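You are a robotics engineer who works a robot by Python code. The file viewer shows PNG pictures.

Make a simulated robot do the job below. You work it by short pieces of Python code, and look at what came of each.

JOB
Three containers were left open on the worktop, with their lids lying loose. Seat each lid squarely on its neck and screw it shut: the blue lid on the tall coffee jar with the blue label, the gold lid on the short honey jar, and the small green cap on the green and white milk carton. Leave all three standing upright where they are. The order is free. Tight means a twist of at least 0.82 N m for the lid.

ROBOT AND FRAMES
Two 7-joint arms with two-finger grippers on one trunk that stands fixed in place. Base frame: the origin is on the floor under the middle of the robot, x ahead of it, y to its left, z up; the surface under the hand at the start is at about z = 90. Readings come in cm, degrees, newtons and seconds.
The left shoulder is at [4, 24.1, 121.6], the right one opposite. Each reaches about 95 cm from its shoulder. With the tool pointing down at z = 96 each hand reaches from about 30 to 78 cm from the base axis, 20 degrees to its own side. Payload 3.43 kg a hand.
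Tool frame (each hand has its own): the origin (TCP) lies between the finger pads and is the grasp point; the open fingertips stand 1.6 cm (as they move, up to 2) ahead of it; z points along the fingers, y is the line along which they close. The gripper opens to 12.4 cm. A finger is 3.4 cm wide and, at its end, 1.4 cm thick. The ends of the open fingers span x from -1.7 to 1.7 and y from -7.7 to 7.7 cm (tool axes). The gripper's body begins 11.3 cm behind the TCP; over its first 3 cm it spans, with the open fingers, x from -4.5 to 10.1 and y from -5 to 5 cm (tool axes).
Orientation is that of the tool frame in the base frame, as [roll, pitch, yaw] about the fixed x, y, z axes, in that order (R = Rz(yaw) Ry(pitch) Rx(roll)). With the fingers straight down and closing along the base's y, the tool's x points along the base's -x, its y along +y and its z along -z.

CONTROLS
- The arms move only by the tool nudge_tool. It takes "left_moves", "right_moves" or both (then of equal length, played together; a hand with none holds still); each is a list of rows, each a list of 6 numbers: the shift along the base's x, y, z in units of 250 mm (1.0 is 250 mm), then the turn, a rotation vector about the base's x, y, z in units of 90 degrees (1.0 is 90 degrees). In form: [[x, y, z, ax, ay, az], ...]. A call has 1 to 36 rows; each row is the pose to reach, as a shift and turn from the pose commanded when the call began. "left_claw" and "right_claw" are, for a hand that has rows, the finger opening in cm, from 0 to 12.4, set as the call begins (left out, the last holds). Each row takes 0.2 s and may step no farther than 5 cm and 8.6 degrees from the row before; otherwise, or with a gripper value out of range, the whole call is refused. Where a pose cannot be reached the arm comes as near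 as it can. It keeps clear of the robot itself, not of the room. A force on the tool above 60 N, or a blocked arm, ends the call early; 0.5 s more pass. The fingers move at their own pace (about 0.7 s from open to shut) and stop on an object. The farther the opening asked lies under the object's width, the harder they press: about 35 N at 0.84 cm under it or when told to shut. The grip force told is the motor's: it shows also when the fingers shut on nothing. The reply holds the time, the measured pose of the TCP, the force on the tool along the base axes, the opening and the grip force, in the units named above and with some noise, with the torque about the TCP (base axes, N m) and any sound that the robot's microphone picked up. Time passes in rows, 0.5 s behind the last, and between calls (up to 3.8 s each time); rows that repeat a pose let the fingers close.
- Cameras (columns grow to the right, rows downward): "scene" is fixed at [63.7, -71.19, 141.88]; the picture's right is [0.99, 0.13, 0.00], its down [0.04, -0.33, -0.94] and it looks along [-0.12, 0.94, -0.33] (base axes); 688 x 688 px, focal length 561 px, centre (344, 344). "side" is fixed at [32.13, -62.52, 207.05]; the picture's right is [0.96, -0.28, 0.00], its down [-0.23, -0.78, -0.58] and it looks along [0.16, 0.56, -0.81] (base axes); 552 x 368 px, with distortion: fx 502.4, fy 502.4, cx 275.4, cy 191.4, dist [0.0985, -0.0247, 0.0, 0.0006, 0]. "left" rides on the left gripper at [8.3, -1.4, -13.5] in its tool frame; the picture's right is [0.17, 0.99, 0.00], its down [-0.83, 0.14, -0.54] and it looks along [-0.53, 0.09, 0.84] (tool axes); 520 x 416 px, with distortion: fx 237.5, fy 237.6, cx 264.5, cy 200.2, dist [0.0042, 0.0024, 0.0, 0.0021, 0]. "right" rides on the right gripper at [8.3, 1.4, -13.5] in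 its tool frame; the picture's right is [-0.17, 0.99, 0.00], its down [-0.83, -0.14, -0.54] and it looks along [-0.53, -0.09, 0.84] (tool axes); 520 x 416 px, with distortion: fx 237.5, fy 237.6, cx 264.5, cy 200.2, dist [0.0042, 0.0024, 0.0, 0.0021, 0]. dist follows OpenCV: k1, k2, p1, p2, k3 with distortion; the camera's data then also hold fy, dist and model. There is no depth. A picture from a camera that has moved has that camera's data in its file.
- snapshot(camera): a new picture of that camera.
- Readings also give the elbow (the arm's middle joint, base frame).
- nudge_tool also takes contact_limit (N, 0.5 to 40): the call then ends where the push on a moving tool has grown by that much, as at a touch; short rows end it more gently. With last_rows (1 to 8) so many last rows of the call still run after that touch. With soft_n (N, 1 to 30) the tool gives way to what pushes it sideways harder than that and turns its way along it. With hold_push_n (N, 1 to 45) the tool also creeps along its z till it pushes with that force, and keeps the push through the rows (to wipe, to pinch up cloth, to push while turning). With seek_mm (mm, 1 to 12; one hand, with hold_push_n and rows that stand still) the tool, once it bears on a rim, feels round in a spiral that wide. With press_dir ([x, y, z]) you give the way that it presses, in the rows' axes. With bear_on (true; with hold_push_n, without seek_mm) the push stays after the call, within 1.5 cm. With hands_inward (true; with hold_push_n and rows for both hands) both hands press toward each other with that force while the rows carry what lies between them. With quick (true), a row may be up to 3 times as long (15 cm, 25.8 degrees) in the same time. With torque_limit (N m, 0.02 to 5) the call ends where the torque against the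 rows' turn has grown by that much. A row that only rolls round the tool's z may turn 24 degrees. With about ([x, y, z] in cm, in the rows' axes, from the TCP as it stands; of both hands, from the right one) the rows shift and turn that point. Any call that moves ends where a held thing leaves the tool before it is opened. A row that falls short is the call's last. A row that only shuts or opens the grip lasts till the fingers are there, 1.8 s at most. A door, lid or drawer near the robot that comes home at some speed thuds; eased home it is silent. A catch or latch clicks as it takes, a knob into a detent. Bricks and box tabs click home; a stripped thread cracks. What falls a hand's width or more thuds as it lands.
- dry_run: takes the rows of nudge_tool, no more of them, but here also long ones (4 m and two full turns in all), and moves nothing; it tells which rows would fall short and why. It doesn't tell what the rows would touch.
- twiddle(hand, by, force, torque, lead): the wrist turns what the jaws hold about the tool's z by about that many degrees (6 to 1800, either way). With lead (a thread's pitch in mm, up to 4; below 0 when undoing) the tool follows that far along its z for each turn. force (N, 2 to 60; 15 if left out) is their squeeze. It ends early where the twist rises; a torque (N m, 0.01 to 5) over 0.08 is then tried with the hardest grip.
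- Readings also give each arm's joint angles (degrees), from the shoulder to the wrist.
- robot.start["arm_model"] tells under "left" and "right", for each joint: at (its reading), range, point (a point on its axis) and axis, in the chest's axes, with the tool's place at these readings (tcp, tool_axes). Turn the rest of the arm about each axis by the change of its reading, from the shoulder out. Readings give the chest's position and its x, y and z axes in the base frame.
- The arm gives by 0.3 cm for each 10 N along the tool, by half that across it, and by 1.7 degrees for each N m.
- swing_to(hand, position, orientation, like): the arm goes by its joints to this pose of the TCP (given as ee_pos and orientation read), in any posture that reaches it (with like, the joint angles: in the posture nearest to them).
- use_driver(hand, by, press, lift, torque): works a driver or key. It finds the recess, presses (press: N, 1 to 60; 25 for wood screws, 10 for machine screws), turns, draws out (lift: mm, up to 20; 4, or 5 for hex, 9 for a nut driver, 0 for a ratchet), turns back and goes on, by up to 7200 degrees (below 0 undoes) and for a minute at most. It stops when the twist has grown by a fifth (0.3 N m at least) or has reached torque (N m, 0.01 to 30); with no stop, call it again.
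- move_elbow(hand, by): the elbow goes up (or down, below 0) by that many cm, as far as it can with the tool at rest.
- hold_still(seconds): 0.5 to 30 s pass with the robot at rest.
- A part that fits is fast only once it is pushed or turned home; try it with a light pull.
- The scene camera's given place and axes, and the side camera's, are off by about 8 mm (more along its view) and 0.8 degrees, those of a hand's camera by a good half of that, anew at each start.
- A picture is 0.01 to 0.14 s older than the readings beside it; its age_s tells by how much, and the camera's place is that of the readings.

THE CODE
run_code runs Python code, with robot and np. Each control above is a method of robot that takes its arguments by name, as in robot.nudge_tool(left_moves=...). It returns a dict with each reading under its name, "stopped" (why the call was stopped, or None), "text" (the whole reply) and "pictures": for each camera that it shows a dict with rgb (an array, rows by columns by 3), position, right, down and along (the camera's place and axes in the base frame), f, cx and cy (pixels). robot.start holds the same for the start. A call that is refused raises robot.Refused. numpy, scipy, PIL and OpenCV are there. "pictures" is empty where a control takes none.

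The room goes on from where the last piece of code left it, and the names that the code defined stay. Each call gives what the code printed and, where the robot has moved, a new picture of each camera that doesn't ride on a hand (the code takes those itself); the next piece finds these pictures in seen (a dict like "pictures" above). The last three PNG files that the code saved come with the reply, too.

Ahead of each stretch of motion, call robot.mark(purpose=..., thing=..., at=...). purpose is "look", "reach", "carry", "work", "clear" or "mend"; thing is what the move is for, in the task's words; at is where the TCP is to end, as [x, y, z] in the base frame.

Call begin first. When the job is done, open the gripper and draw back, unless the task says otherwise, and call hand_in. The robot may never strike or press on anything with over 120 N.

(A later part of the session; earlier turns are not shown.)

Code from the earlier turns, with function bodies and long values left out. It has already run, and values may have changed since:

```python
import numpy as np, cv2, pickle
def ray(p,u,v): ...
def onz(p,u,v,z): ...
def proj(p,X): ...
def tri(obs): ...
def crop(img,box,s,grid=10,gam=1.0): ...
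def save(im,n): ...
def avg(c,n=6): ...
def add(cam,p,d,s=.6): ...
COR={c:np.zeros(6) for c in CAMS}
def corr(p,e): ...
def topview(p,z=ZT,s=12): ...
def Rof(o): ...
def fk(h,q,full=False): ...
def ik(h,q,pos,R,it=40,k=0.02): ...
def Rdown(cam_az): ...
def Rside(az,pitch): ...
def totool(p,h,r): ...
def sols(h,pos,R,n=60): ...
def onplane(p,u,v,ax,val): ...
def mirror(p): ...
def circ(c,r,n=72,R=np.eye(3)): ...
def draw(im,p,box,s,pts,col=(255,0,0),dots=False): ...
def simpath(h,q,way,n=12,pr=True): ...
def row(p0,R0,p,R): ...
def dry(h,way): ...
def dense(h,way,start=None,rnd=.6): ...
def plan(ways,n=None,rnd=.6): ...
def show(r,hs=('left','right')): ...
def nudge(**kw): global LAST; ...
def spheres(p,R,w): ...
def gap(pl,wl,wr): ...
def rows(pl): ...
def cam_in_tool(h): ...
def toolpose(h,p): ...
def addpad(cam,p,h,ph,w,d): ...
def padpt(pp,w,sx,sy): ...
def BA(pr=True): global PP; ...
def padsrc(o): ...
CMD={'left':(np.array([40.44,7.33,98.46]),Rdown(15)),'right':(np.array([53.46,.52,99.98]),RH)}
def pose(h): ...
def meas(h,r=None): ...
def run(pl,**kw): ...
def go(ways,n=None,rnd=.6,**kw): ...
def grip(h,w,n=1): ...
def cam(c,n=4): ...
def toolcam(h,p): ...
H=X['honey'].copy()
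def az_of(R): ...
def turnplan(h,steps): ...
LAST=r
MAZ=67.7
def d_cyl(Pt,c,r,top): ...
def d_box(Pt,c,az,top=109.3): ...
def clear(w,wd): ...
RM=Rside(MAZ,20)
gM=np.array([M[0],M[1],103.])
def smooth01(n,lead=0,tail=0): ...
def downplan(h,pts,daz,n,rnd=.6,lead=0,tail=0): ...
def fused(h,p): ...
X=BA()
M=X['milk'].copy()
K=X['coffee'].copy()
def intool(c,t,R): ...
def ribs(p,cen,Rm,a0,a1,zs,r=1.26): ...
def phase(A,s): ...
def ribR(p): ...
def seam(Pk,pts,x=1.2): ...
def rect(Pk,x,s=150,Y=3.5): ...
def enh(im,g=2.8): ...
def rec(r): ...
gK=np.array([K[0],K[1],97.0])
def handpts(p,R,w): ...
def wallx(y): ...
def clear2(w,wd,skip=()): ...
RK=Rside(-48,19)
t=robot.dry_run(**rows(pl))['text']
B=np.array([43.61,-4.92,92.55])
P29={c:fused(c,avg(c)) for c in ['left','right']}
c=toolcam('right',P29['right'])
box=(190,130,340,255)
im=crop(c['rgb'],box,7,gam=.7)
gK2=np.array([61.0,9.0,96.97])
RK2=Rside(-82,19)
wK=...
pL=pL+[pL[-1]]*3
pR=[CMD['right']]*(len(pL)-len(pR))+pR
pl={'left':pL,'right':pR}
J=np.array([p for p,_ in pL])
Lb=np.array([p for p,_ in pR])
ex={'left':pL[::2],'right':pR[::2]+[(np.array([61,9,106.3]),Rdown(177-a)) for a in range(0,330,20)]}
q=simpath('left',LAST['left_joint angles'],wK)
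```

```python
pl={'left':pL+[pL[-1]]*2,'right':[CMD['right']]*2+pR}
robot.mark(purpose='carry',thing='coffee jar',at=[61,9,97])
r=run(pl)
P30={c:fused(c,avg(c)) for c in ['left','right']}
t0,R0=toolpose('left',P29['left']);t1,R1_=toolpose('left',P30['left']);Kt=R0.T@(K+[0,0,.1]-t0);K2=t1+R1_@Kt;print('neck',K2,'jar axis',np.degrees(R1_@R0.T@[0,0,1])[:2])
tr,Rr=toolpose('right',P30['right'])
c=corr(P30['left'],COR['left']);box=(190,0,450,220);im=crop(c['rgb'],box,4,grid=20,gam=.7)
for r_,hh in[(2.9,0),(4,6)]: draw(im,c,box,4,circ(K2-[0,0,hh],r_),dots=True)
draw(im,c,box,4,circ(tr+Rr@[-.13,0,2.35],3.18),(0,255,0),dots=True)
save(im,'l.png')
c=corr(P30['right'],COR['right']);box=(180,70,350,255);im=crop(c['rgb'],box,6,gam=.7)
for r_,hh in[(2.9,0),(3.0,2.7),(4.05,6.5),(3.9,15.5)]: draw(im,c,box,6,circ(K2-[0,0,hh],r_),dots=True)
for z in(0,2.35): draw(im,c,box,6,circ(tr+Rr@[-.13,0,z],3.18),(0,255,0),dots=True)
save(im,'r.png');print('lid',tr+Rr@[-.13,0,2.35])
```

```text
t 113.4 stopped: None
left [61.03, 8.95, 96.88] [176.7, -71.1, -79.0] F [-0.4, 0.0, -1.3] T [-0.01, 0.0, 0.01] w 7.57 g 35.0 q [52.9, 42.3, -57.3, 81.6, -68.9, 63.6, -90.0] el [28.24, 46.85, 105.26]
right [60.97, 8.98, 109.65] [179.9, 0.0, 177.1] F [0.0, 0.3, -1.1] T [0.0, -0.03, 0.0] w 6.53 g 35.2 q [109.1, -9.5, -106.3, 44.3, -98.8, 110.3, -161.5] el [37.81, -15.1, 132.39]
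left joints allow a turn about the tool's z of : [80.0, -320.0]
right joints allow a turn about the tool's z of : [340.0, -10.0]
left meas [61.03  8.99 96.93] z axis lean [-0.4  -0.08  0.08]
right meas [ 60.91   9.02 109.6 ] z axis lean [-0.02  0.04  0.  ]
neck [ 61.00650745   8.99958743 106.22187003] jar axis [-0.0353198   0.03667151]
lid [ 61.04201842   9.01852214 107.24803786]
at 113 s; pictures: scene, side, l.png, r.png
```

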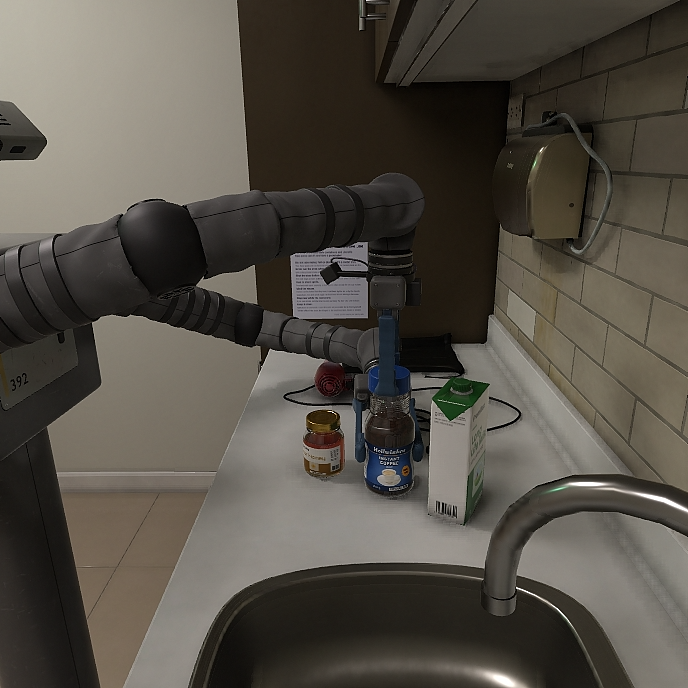

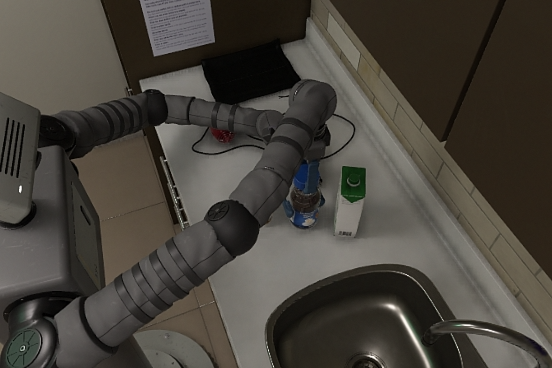

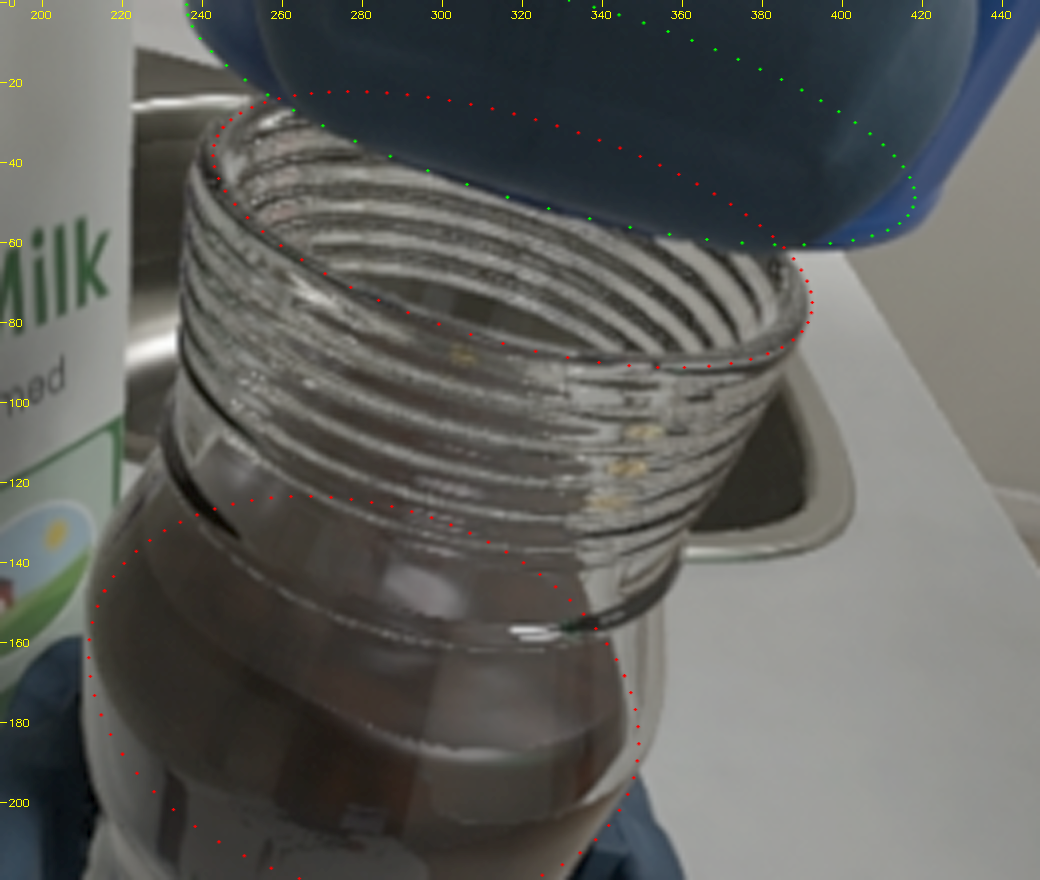

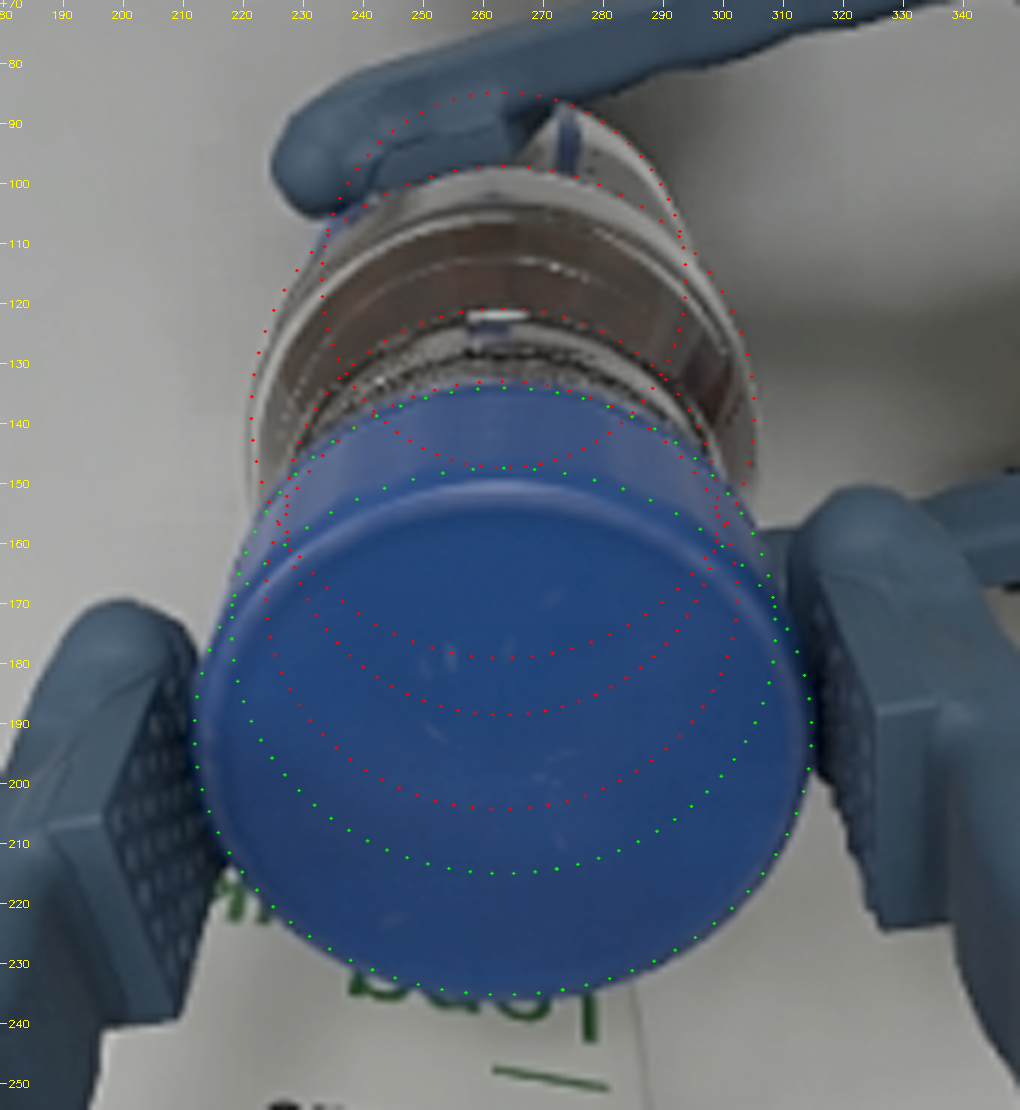

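```python
robot.mark(purpose='carry',thing='blue lid',at=[61,9,106.8])
p,Rg=CMD['right']
pl={'right':[(np.array([p[0]+.02,p[1]-.02,z]),Rg) for z in [109.3,108.9,108.6,108.3,107.9,107.55,107.25,107.0,106.8,106.6,106.4,106.2,106.0]]}
r=run(pl,contact_limit=7)
P31={c:fused(c,avg(c)) for c in ['left','right']}
save(crop(P31['left']['rgb'],(190,0,450,220),4,grid=20,gam=.7),'l.png')
save(np.hstack([crop(P31['right']['rgb'],(190,90,340,250),5,gam=.7),crop(avg('scene')['rgb'],(350,350,430,430),10,gam=.7)]),'r.png')
```

```text
t 116.5 stopped: stopped in row 13 (right hand): the force on the tool changed by as much as was asked; the commanded pose now lies on the row's line, as far along as the tool got
left [61.02, 8.96, 96.88] [176.7, -71.1, -79.0] F [0.4, 0.4, -0.5] T [-0.02, 0.02, 0.0] w 7.57 g 34.8 q [52.9, 42.3, -57.3, 81.6, -68.9, 63.6, -90.0] el [27.97, 46.77, 105.48]
right [61.1, 9.08, 106.75] [-180.0, 0.1, 176.9] F [-0.4, 0.4, -0.1] T [-0.02, 0.02, -0.01] w 6.53 g 35.0 q [106.6, -8.5, -106.3, 46.8, -99.3, 106.8, -158.3] el [38.54, -15.75, 130.69]
right joints allow a turn about the tool's z of : [350.0, -10.0]
stopped in row 13 (right hand) : the force on the tool changed by as much as was asked; the commanded pose now lies on the row's line, as far along as the tool got
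right meas [ 61.01   8.97 106.71] z axis lean [0.06 0.01 0.  ]
at 116 s; pictures: scene, side, l.png, r.png
```

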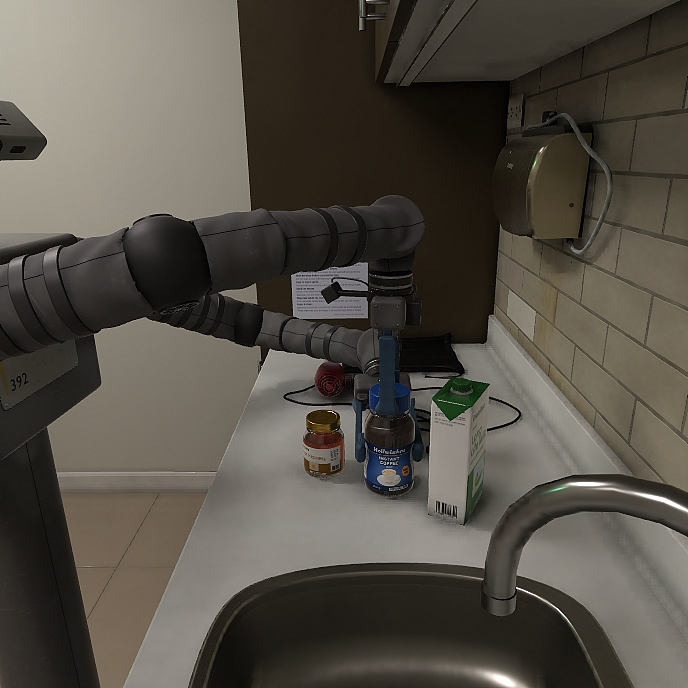

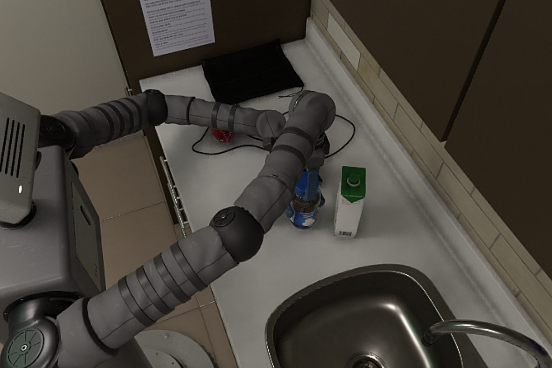

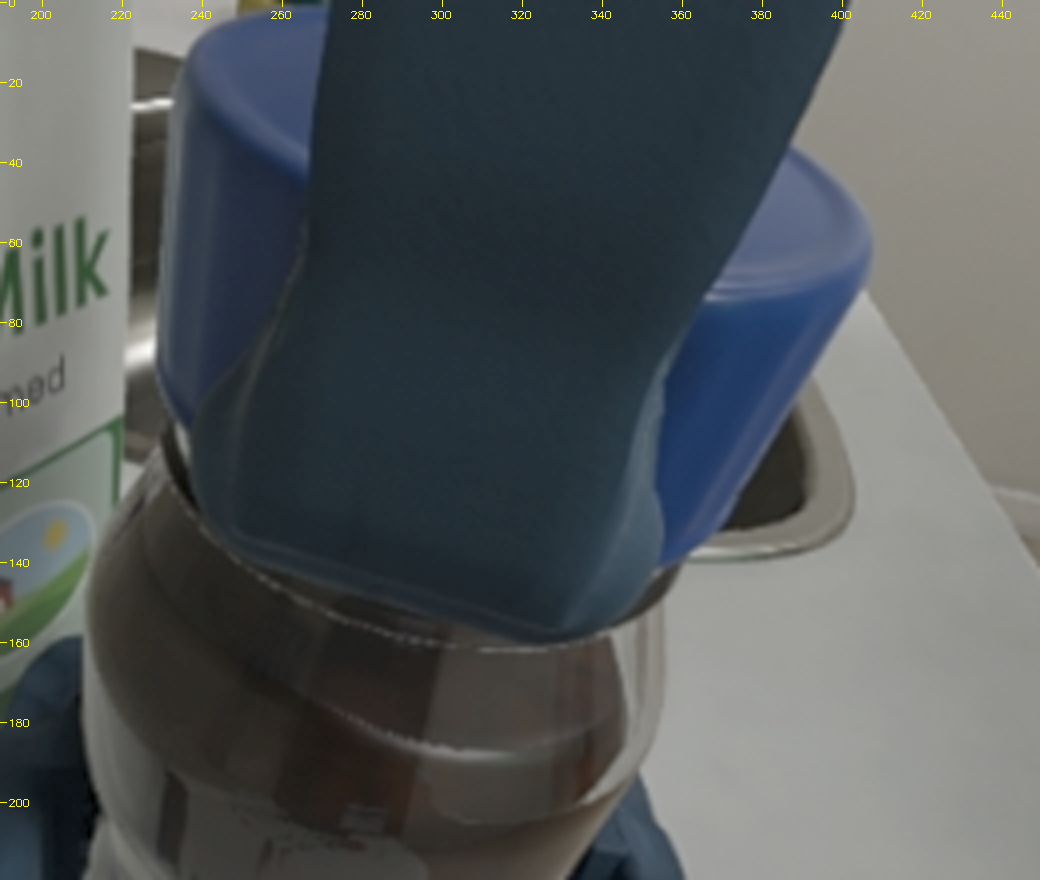

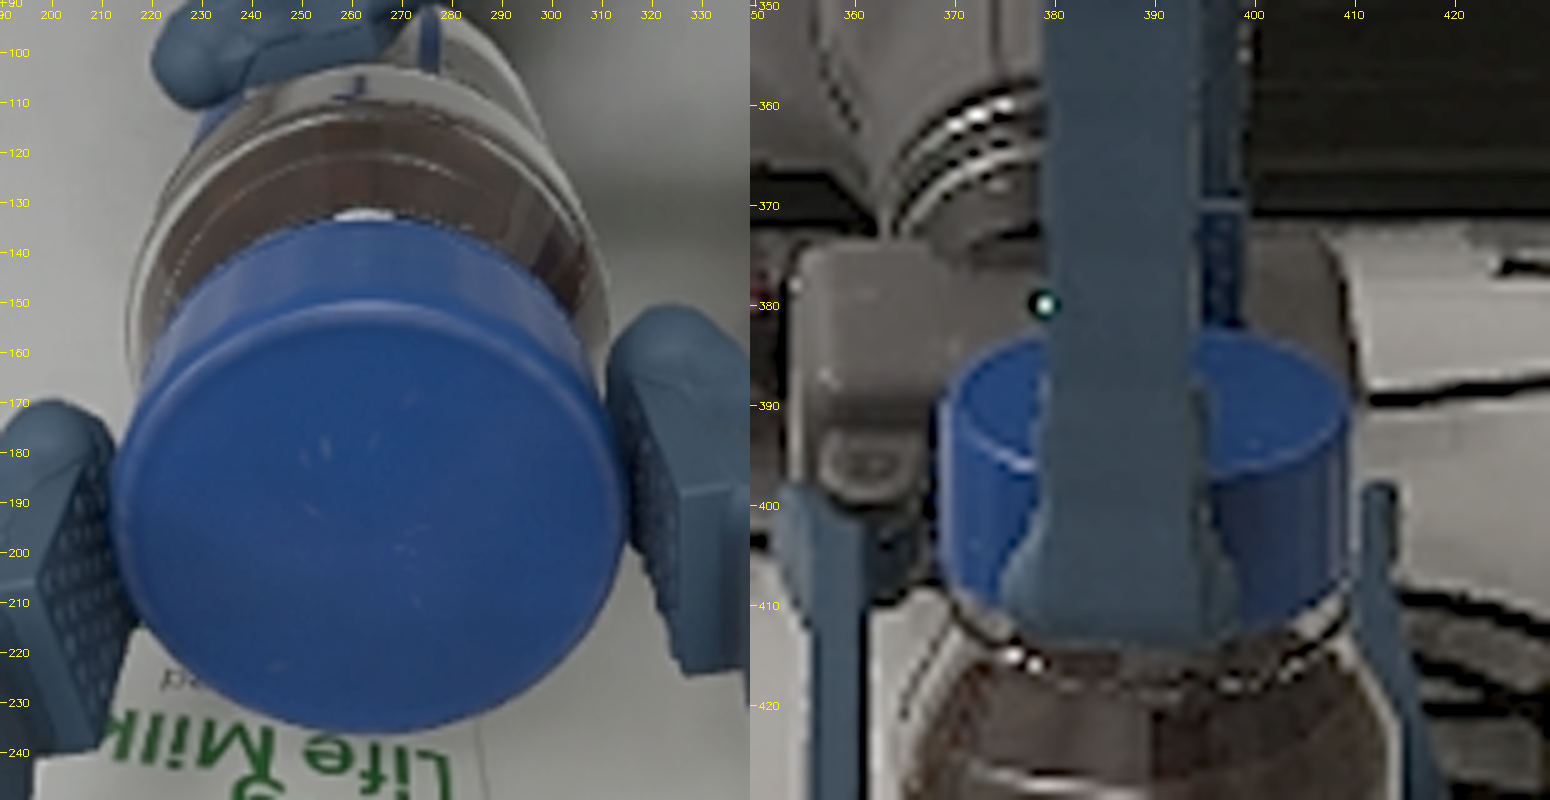

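```python
CMD['right']=(CMD['right'][0],Rdown(177))
robot.mark(purpose='work',thing='blue lid',at=[61,9,106.4])
pl=turnplan('right',[4,8]+[14]*15+[11,8,6]+[4.5]*16)
try: r=run(pl,hold_push_n=6,torque_limit=.45,about=[.12,0,0])
except robot.Refused as e:
    print(e);r=run(pl,hold_push_n=6,torque_limit=.45)
P32={c:fused(c,avg(c)) for c in ['left','right']}
save(crop(P32['left']['rgb'],(190,0,450,300),3,grid=20,gam=.7),'l.png')
save(np.hstack([crop(P32['right']['rgb'],(190,90,340,250),5,gam=.7),crop(avg('scene')['rgb'],(330,350,450,510),5,gam=.7)]),'r.png')
```

```text
t 121.5 stopped: stopped in row 23 (right hand): the torque grew by the amount asked; the commanded pose is now the measured one
left [61.08, 9.07, 96.91] [176.3, -71.0, -78.1] F [0.1, 0.0, -3.5] T [-0.08, 0.03, 0.73] w 7.51 g 35.1 q [52.7, 42.5, -57.1, 82.0, -68.9, 62.8, -89.3] el [28.05, 46.53, 105.47]
right [61.22, 8.93, 106.42] [-179.9, 0.0, -74.5] F [0.9, 0.0, 1.3] T [-0.02, -0.06, -0.67] w 6.53 g 35.0 q [103.2, -7.9, -99.1, 46.5, -109.3, 111.2, 92.0] el [39.05, -15.95, 129.19]
right joints allow a turn about the tool's z of : [80.0, -260.0]
stopped in row 23 (right hand) : the torque grew by the amount asked; the commanded pose is now the measured one
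right meas [ 61.19   8.91 106.46] z axis lean [0.07 0.03 0.  ]
at 122 s; pictures: scene, side, l.png, r.png
```

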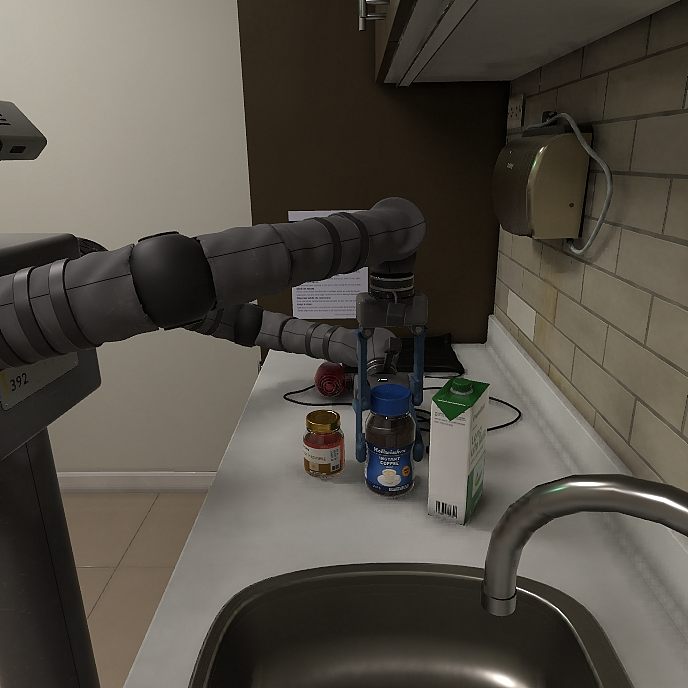

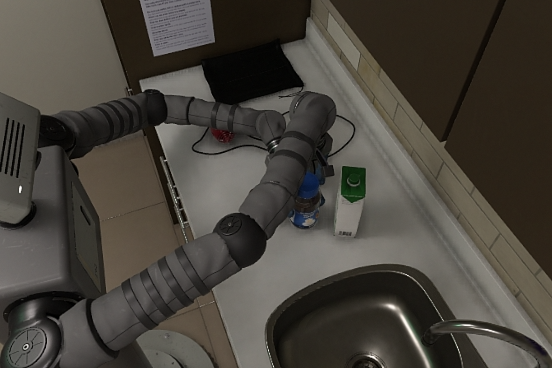

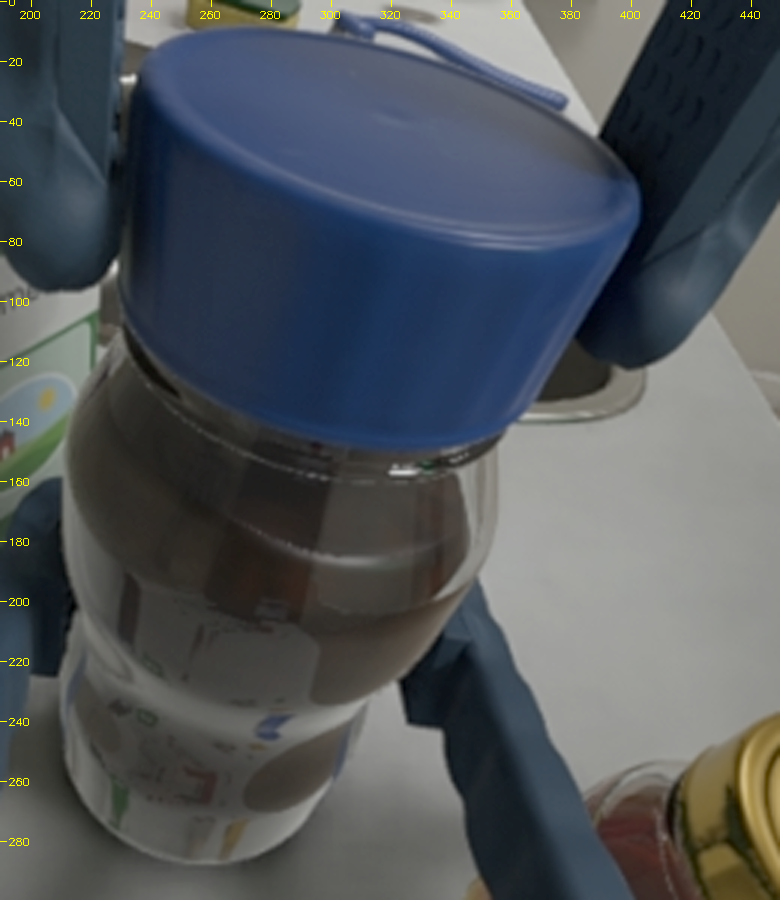

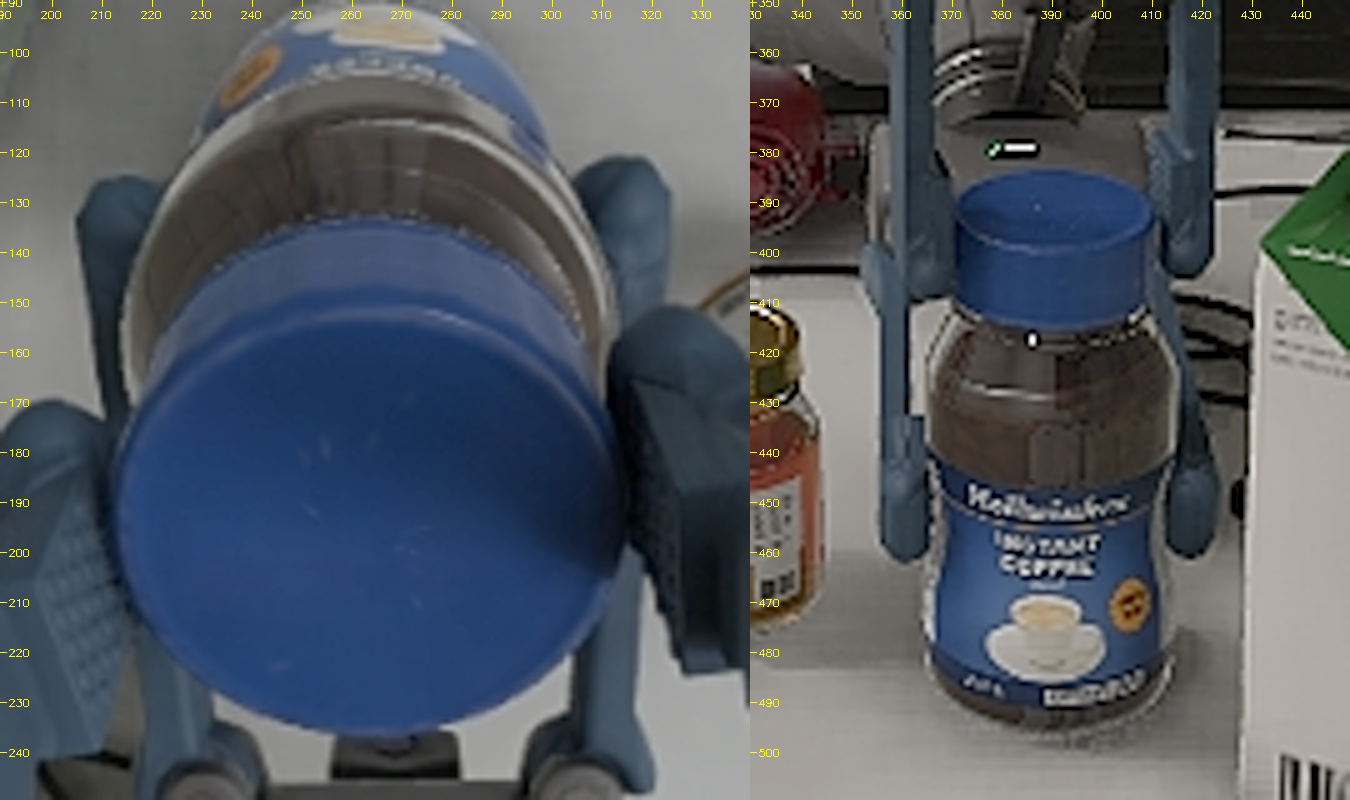

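```python
CMD['right']=(CMD['right'][0],Rdown(az_of(CMD['right'][1])))
def Tq(r): return (r['right_wrist_torque'][2]-r['left_wrist_torque'][2])/2
r=run(turnplan('right',[1.6,1.8,1.8,1.6,1.3,1.1,1.0,.8]),torque_limit=2.15);print(Tq(r))
P33={c:fused(c,avg(c)) for c in ['left','right']}
save(np.hstack([crop(p['left']['rgb'],(190,0,420,300),3,grid=20,gam=.7) for p in(P32,P33)]),'l.png')
save(np.hstack([crop(p['right']['rgb'],(200,120,330,250),5,gam=.7) for p in(P32,P33)]),'r.png')
```

```text
t 123.7 stopped: None
left [61.21, 9.0, 96.96] [176.0, -71.2, -80.6] F [-0.1, -0.5, -4.9] T [-0.08, 0.06, -0.75] w 7.51 g 35.1 q [54.1, 41.2, -57.8, 78.8, -68.6, 67.7, -93.5] el [28.35, 46.18, 105.79]
right [61.13, 8.95, 106.29] [-179.9, 0.1, -82.2] F [-0.7, -0.8, 1.2] T [0.04, -0.04, 0.76] w 6.46 g 34.9 q [103.1, -7.7, -98.6, 46.8, -109.7, 111.5, 99.7] el [38.85, -15.91, 129.24]
right joints allow a turn about the tool's z of : [70.0, -270.0]
right meas [ 61.12   8.89 106.4 ] z axis lean [-0.01  0.07  0.  ]
0.755
at 124 s; pictures: scene, side, l.png, r.png
```

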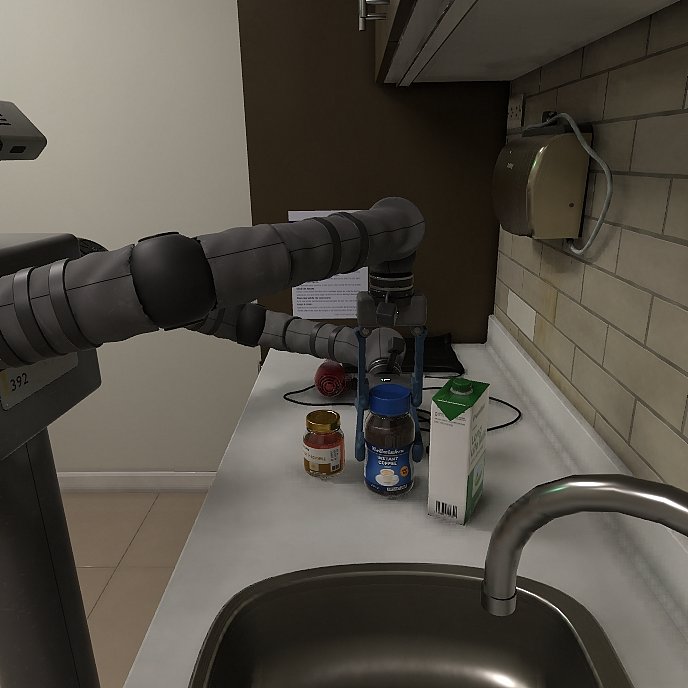

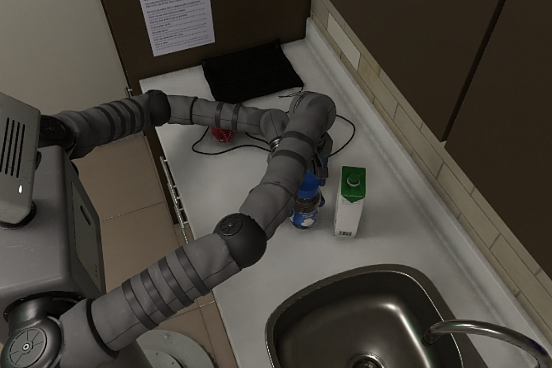

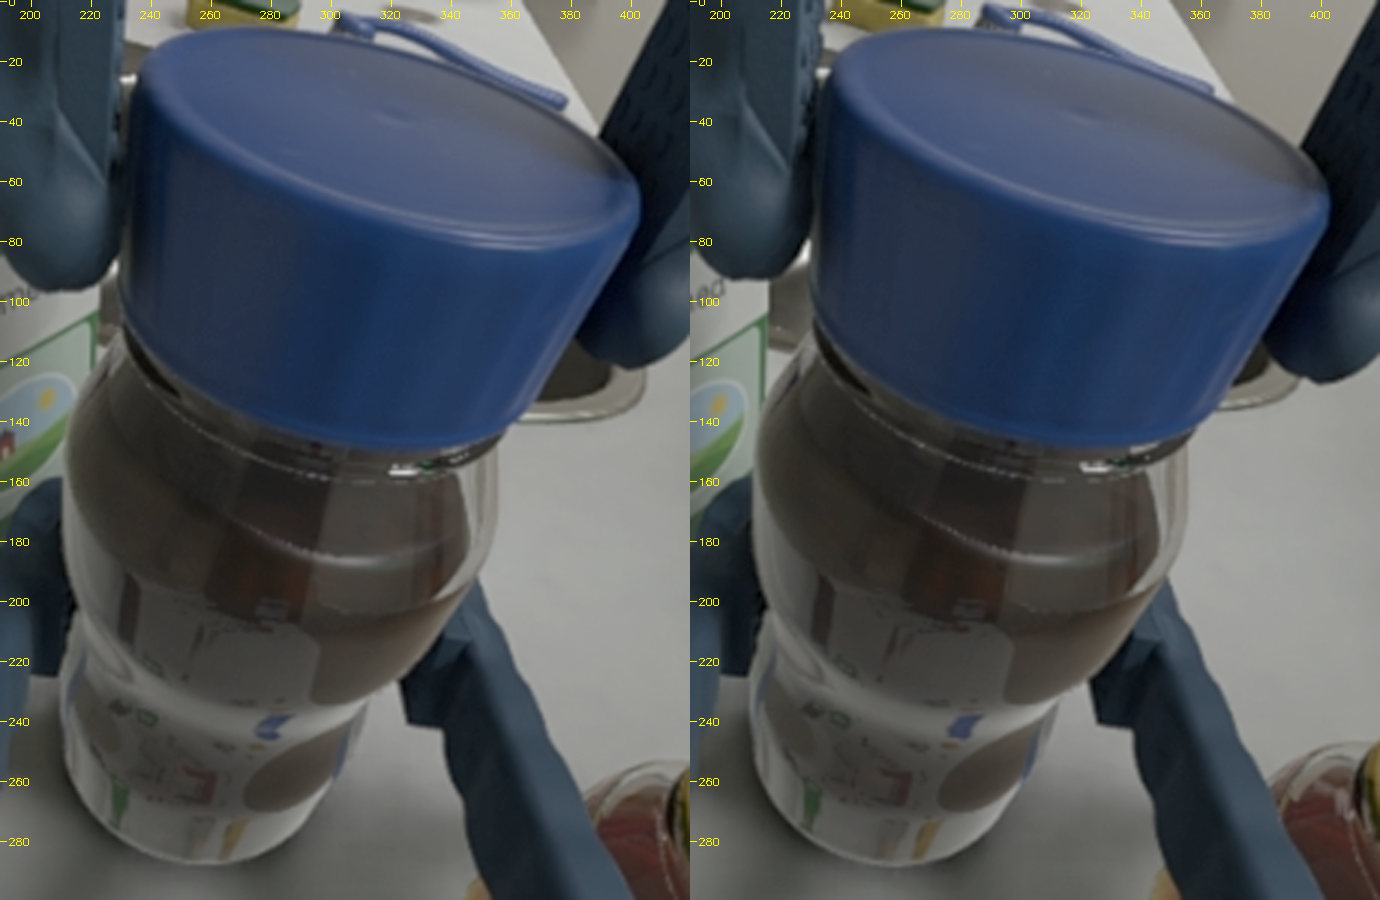

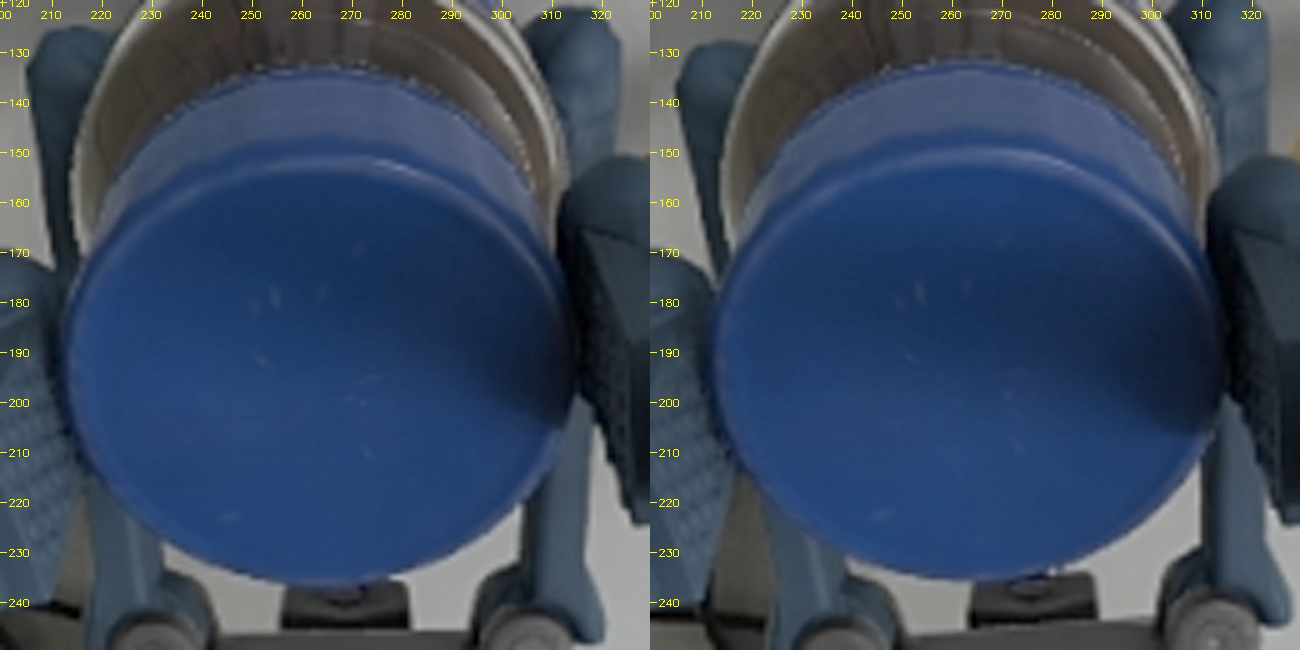

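```python
r=run(turnplan('right',[1.0,1.0,.8,.5]));print(Tq(r))
P34={c:fused(c,avg(c)) for c in ['left','right']}
save(np.hstack([crop(p['right']['rgb'],(200,120,330,250),5,gam=.7) for p in(P33,P34)]),'r.png')
```

```text
t 124.7 stopped: None
left [61.2, 8.95, 96.93] [176.5, -71.1, -80.5] F [0.8, 1.5, -4.9] T [-0.09, 0.02, -0.98] w 7.51 g 35.1 q [53.7, 41.5, -57.6, 79.8, -68.8, 66.3, -92.3] el [28.51, 46.57, 105.42]
right [61.12, 8.83, 106.31] [-180.0, 0.1, -85.8] F [0.0, -1.1, 1.8] T [-0.02, 0.07, 0.97] w 6.44 g 35.2 q [103.0, -7.5, -98.4, 47.2, -110.0, 111.4, 103.5] el [39.14, -16.37, 129.27]
right joints allow a turn about the tool's z of : [70.0, -270.0]
right meas [ 61.08   8.81 106.4 ] z axis lean [0.05 0.09 0.  ]
0.975
at 125 s; pictures: scene, side, r.png
```

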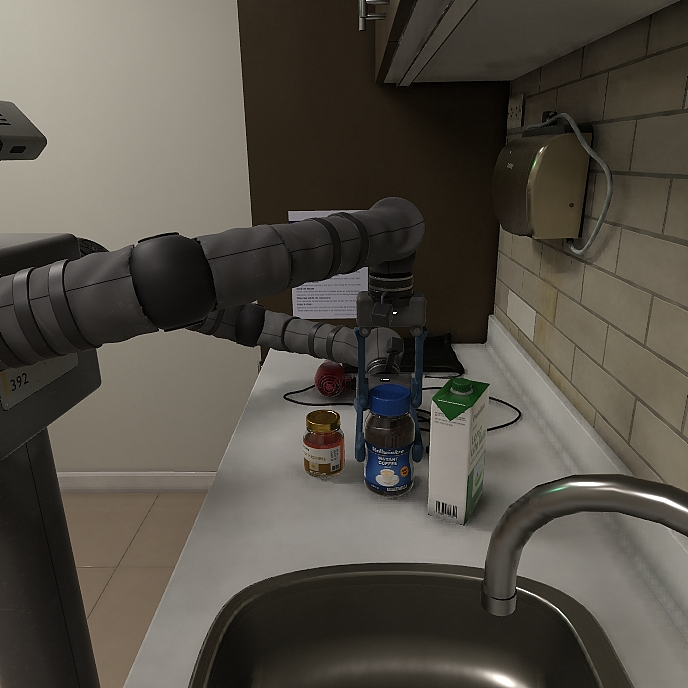

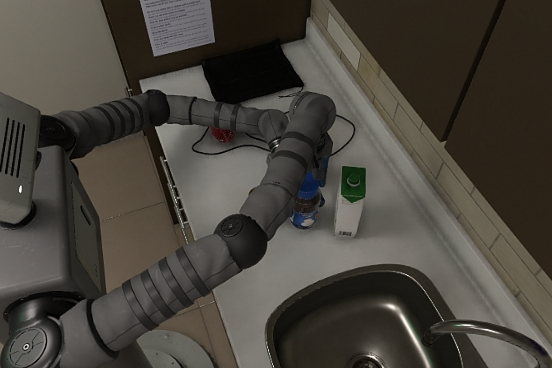

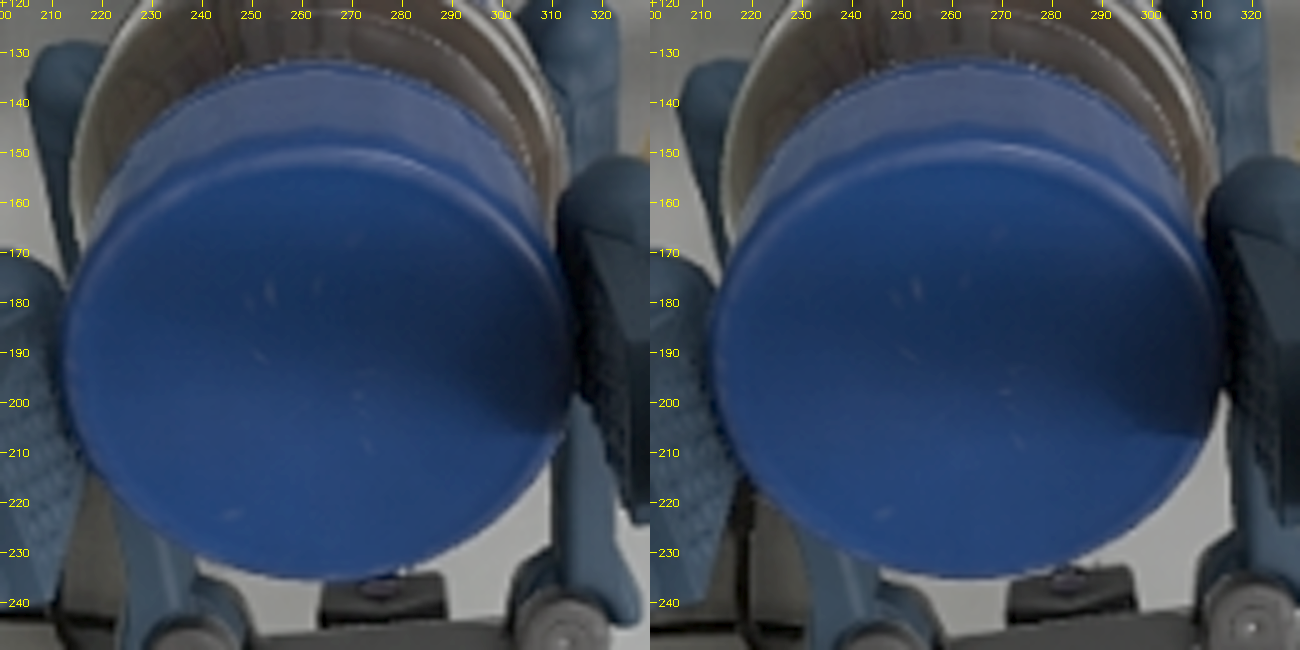

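```python
r=run(turnplan('right',[1.0,.9,.6]));print(Tq(r))
P35={c:fused(c,avg(c)) for c in ['left','right']}
save(np.hstack([crop(p['right']['rgb'],(200,120,330,250),5,gam=.7) for p in(P34,P35)]),'r.png')
save(np.hstack([crop(p['left']['rgb'],(190,0,420,300),3,grid=20,gam=.7) for p in(P31,P35)]),'l.png')
```

```text
t 125.7 stopped: None
left [61.17, 8.96, 96.91] [176.3, -71.1, -80.5] F [-0.9, 0.5, -5.0] T [-0.13, -0.02, -1.06] w 7.51 g 35.0 q [53.6, 41.5, -57.6, 79.6, -68.6, 66.6, -92.7] el [28.51, 46.57, 105.42]
right [61.09, 8.93, 106.47] [-179.9, 0.1, -88.3] F [-0.5, -0.3, 1.2] T [0.0, 0.05, 1.06] w 6.44 g 34.7 q [103.0, -7.7, -98.3, 47.0, -110.1, 111.6, 105.9] el [39.15, -16.01, 129.18]
right joints allow a turn about the tool's z of : [70.0, -280.0]
right meas [ 61.04   8.96 106.48] z axis lean [0.05 0.11 0.  ]
1.06
at 126 s; pictures: scene, side, r.png, l.png
```

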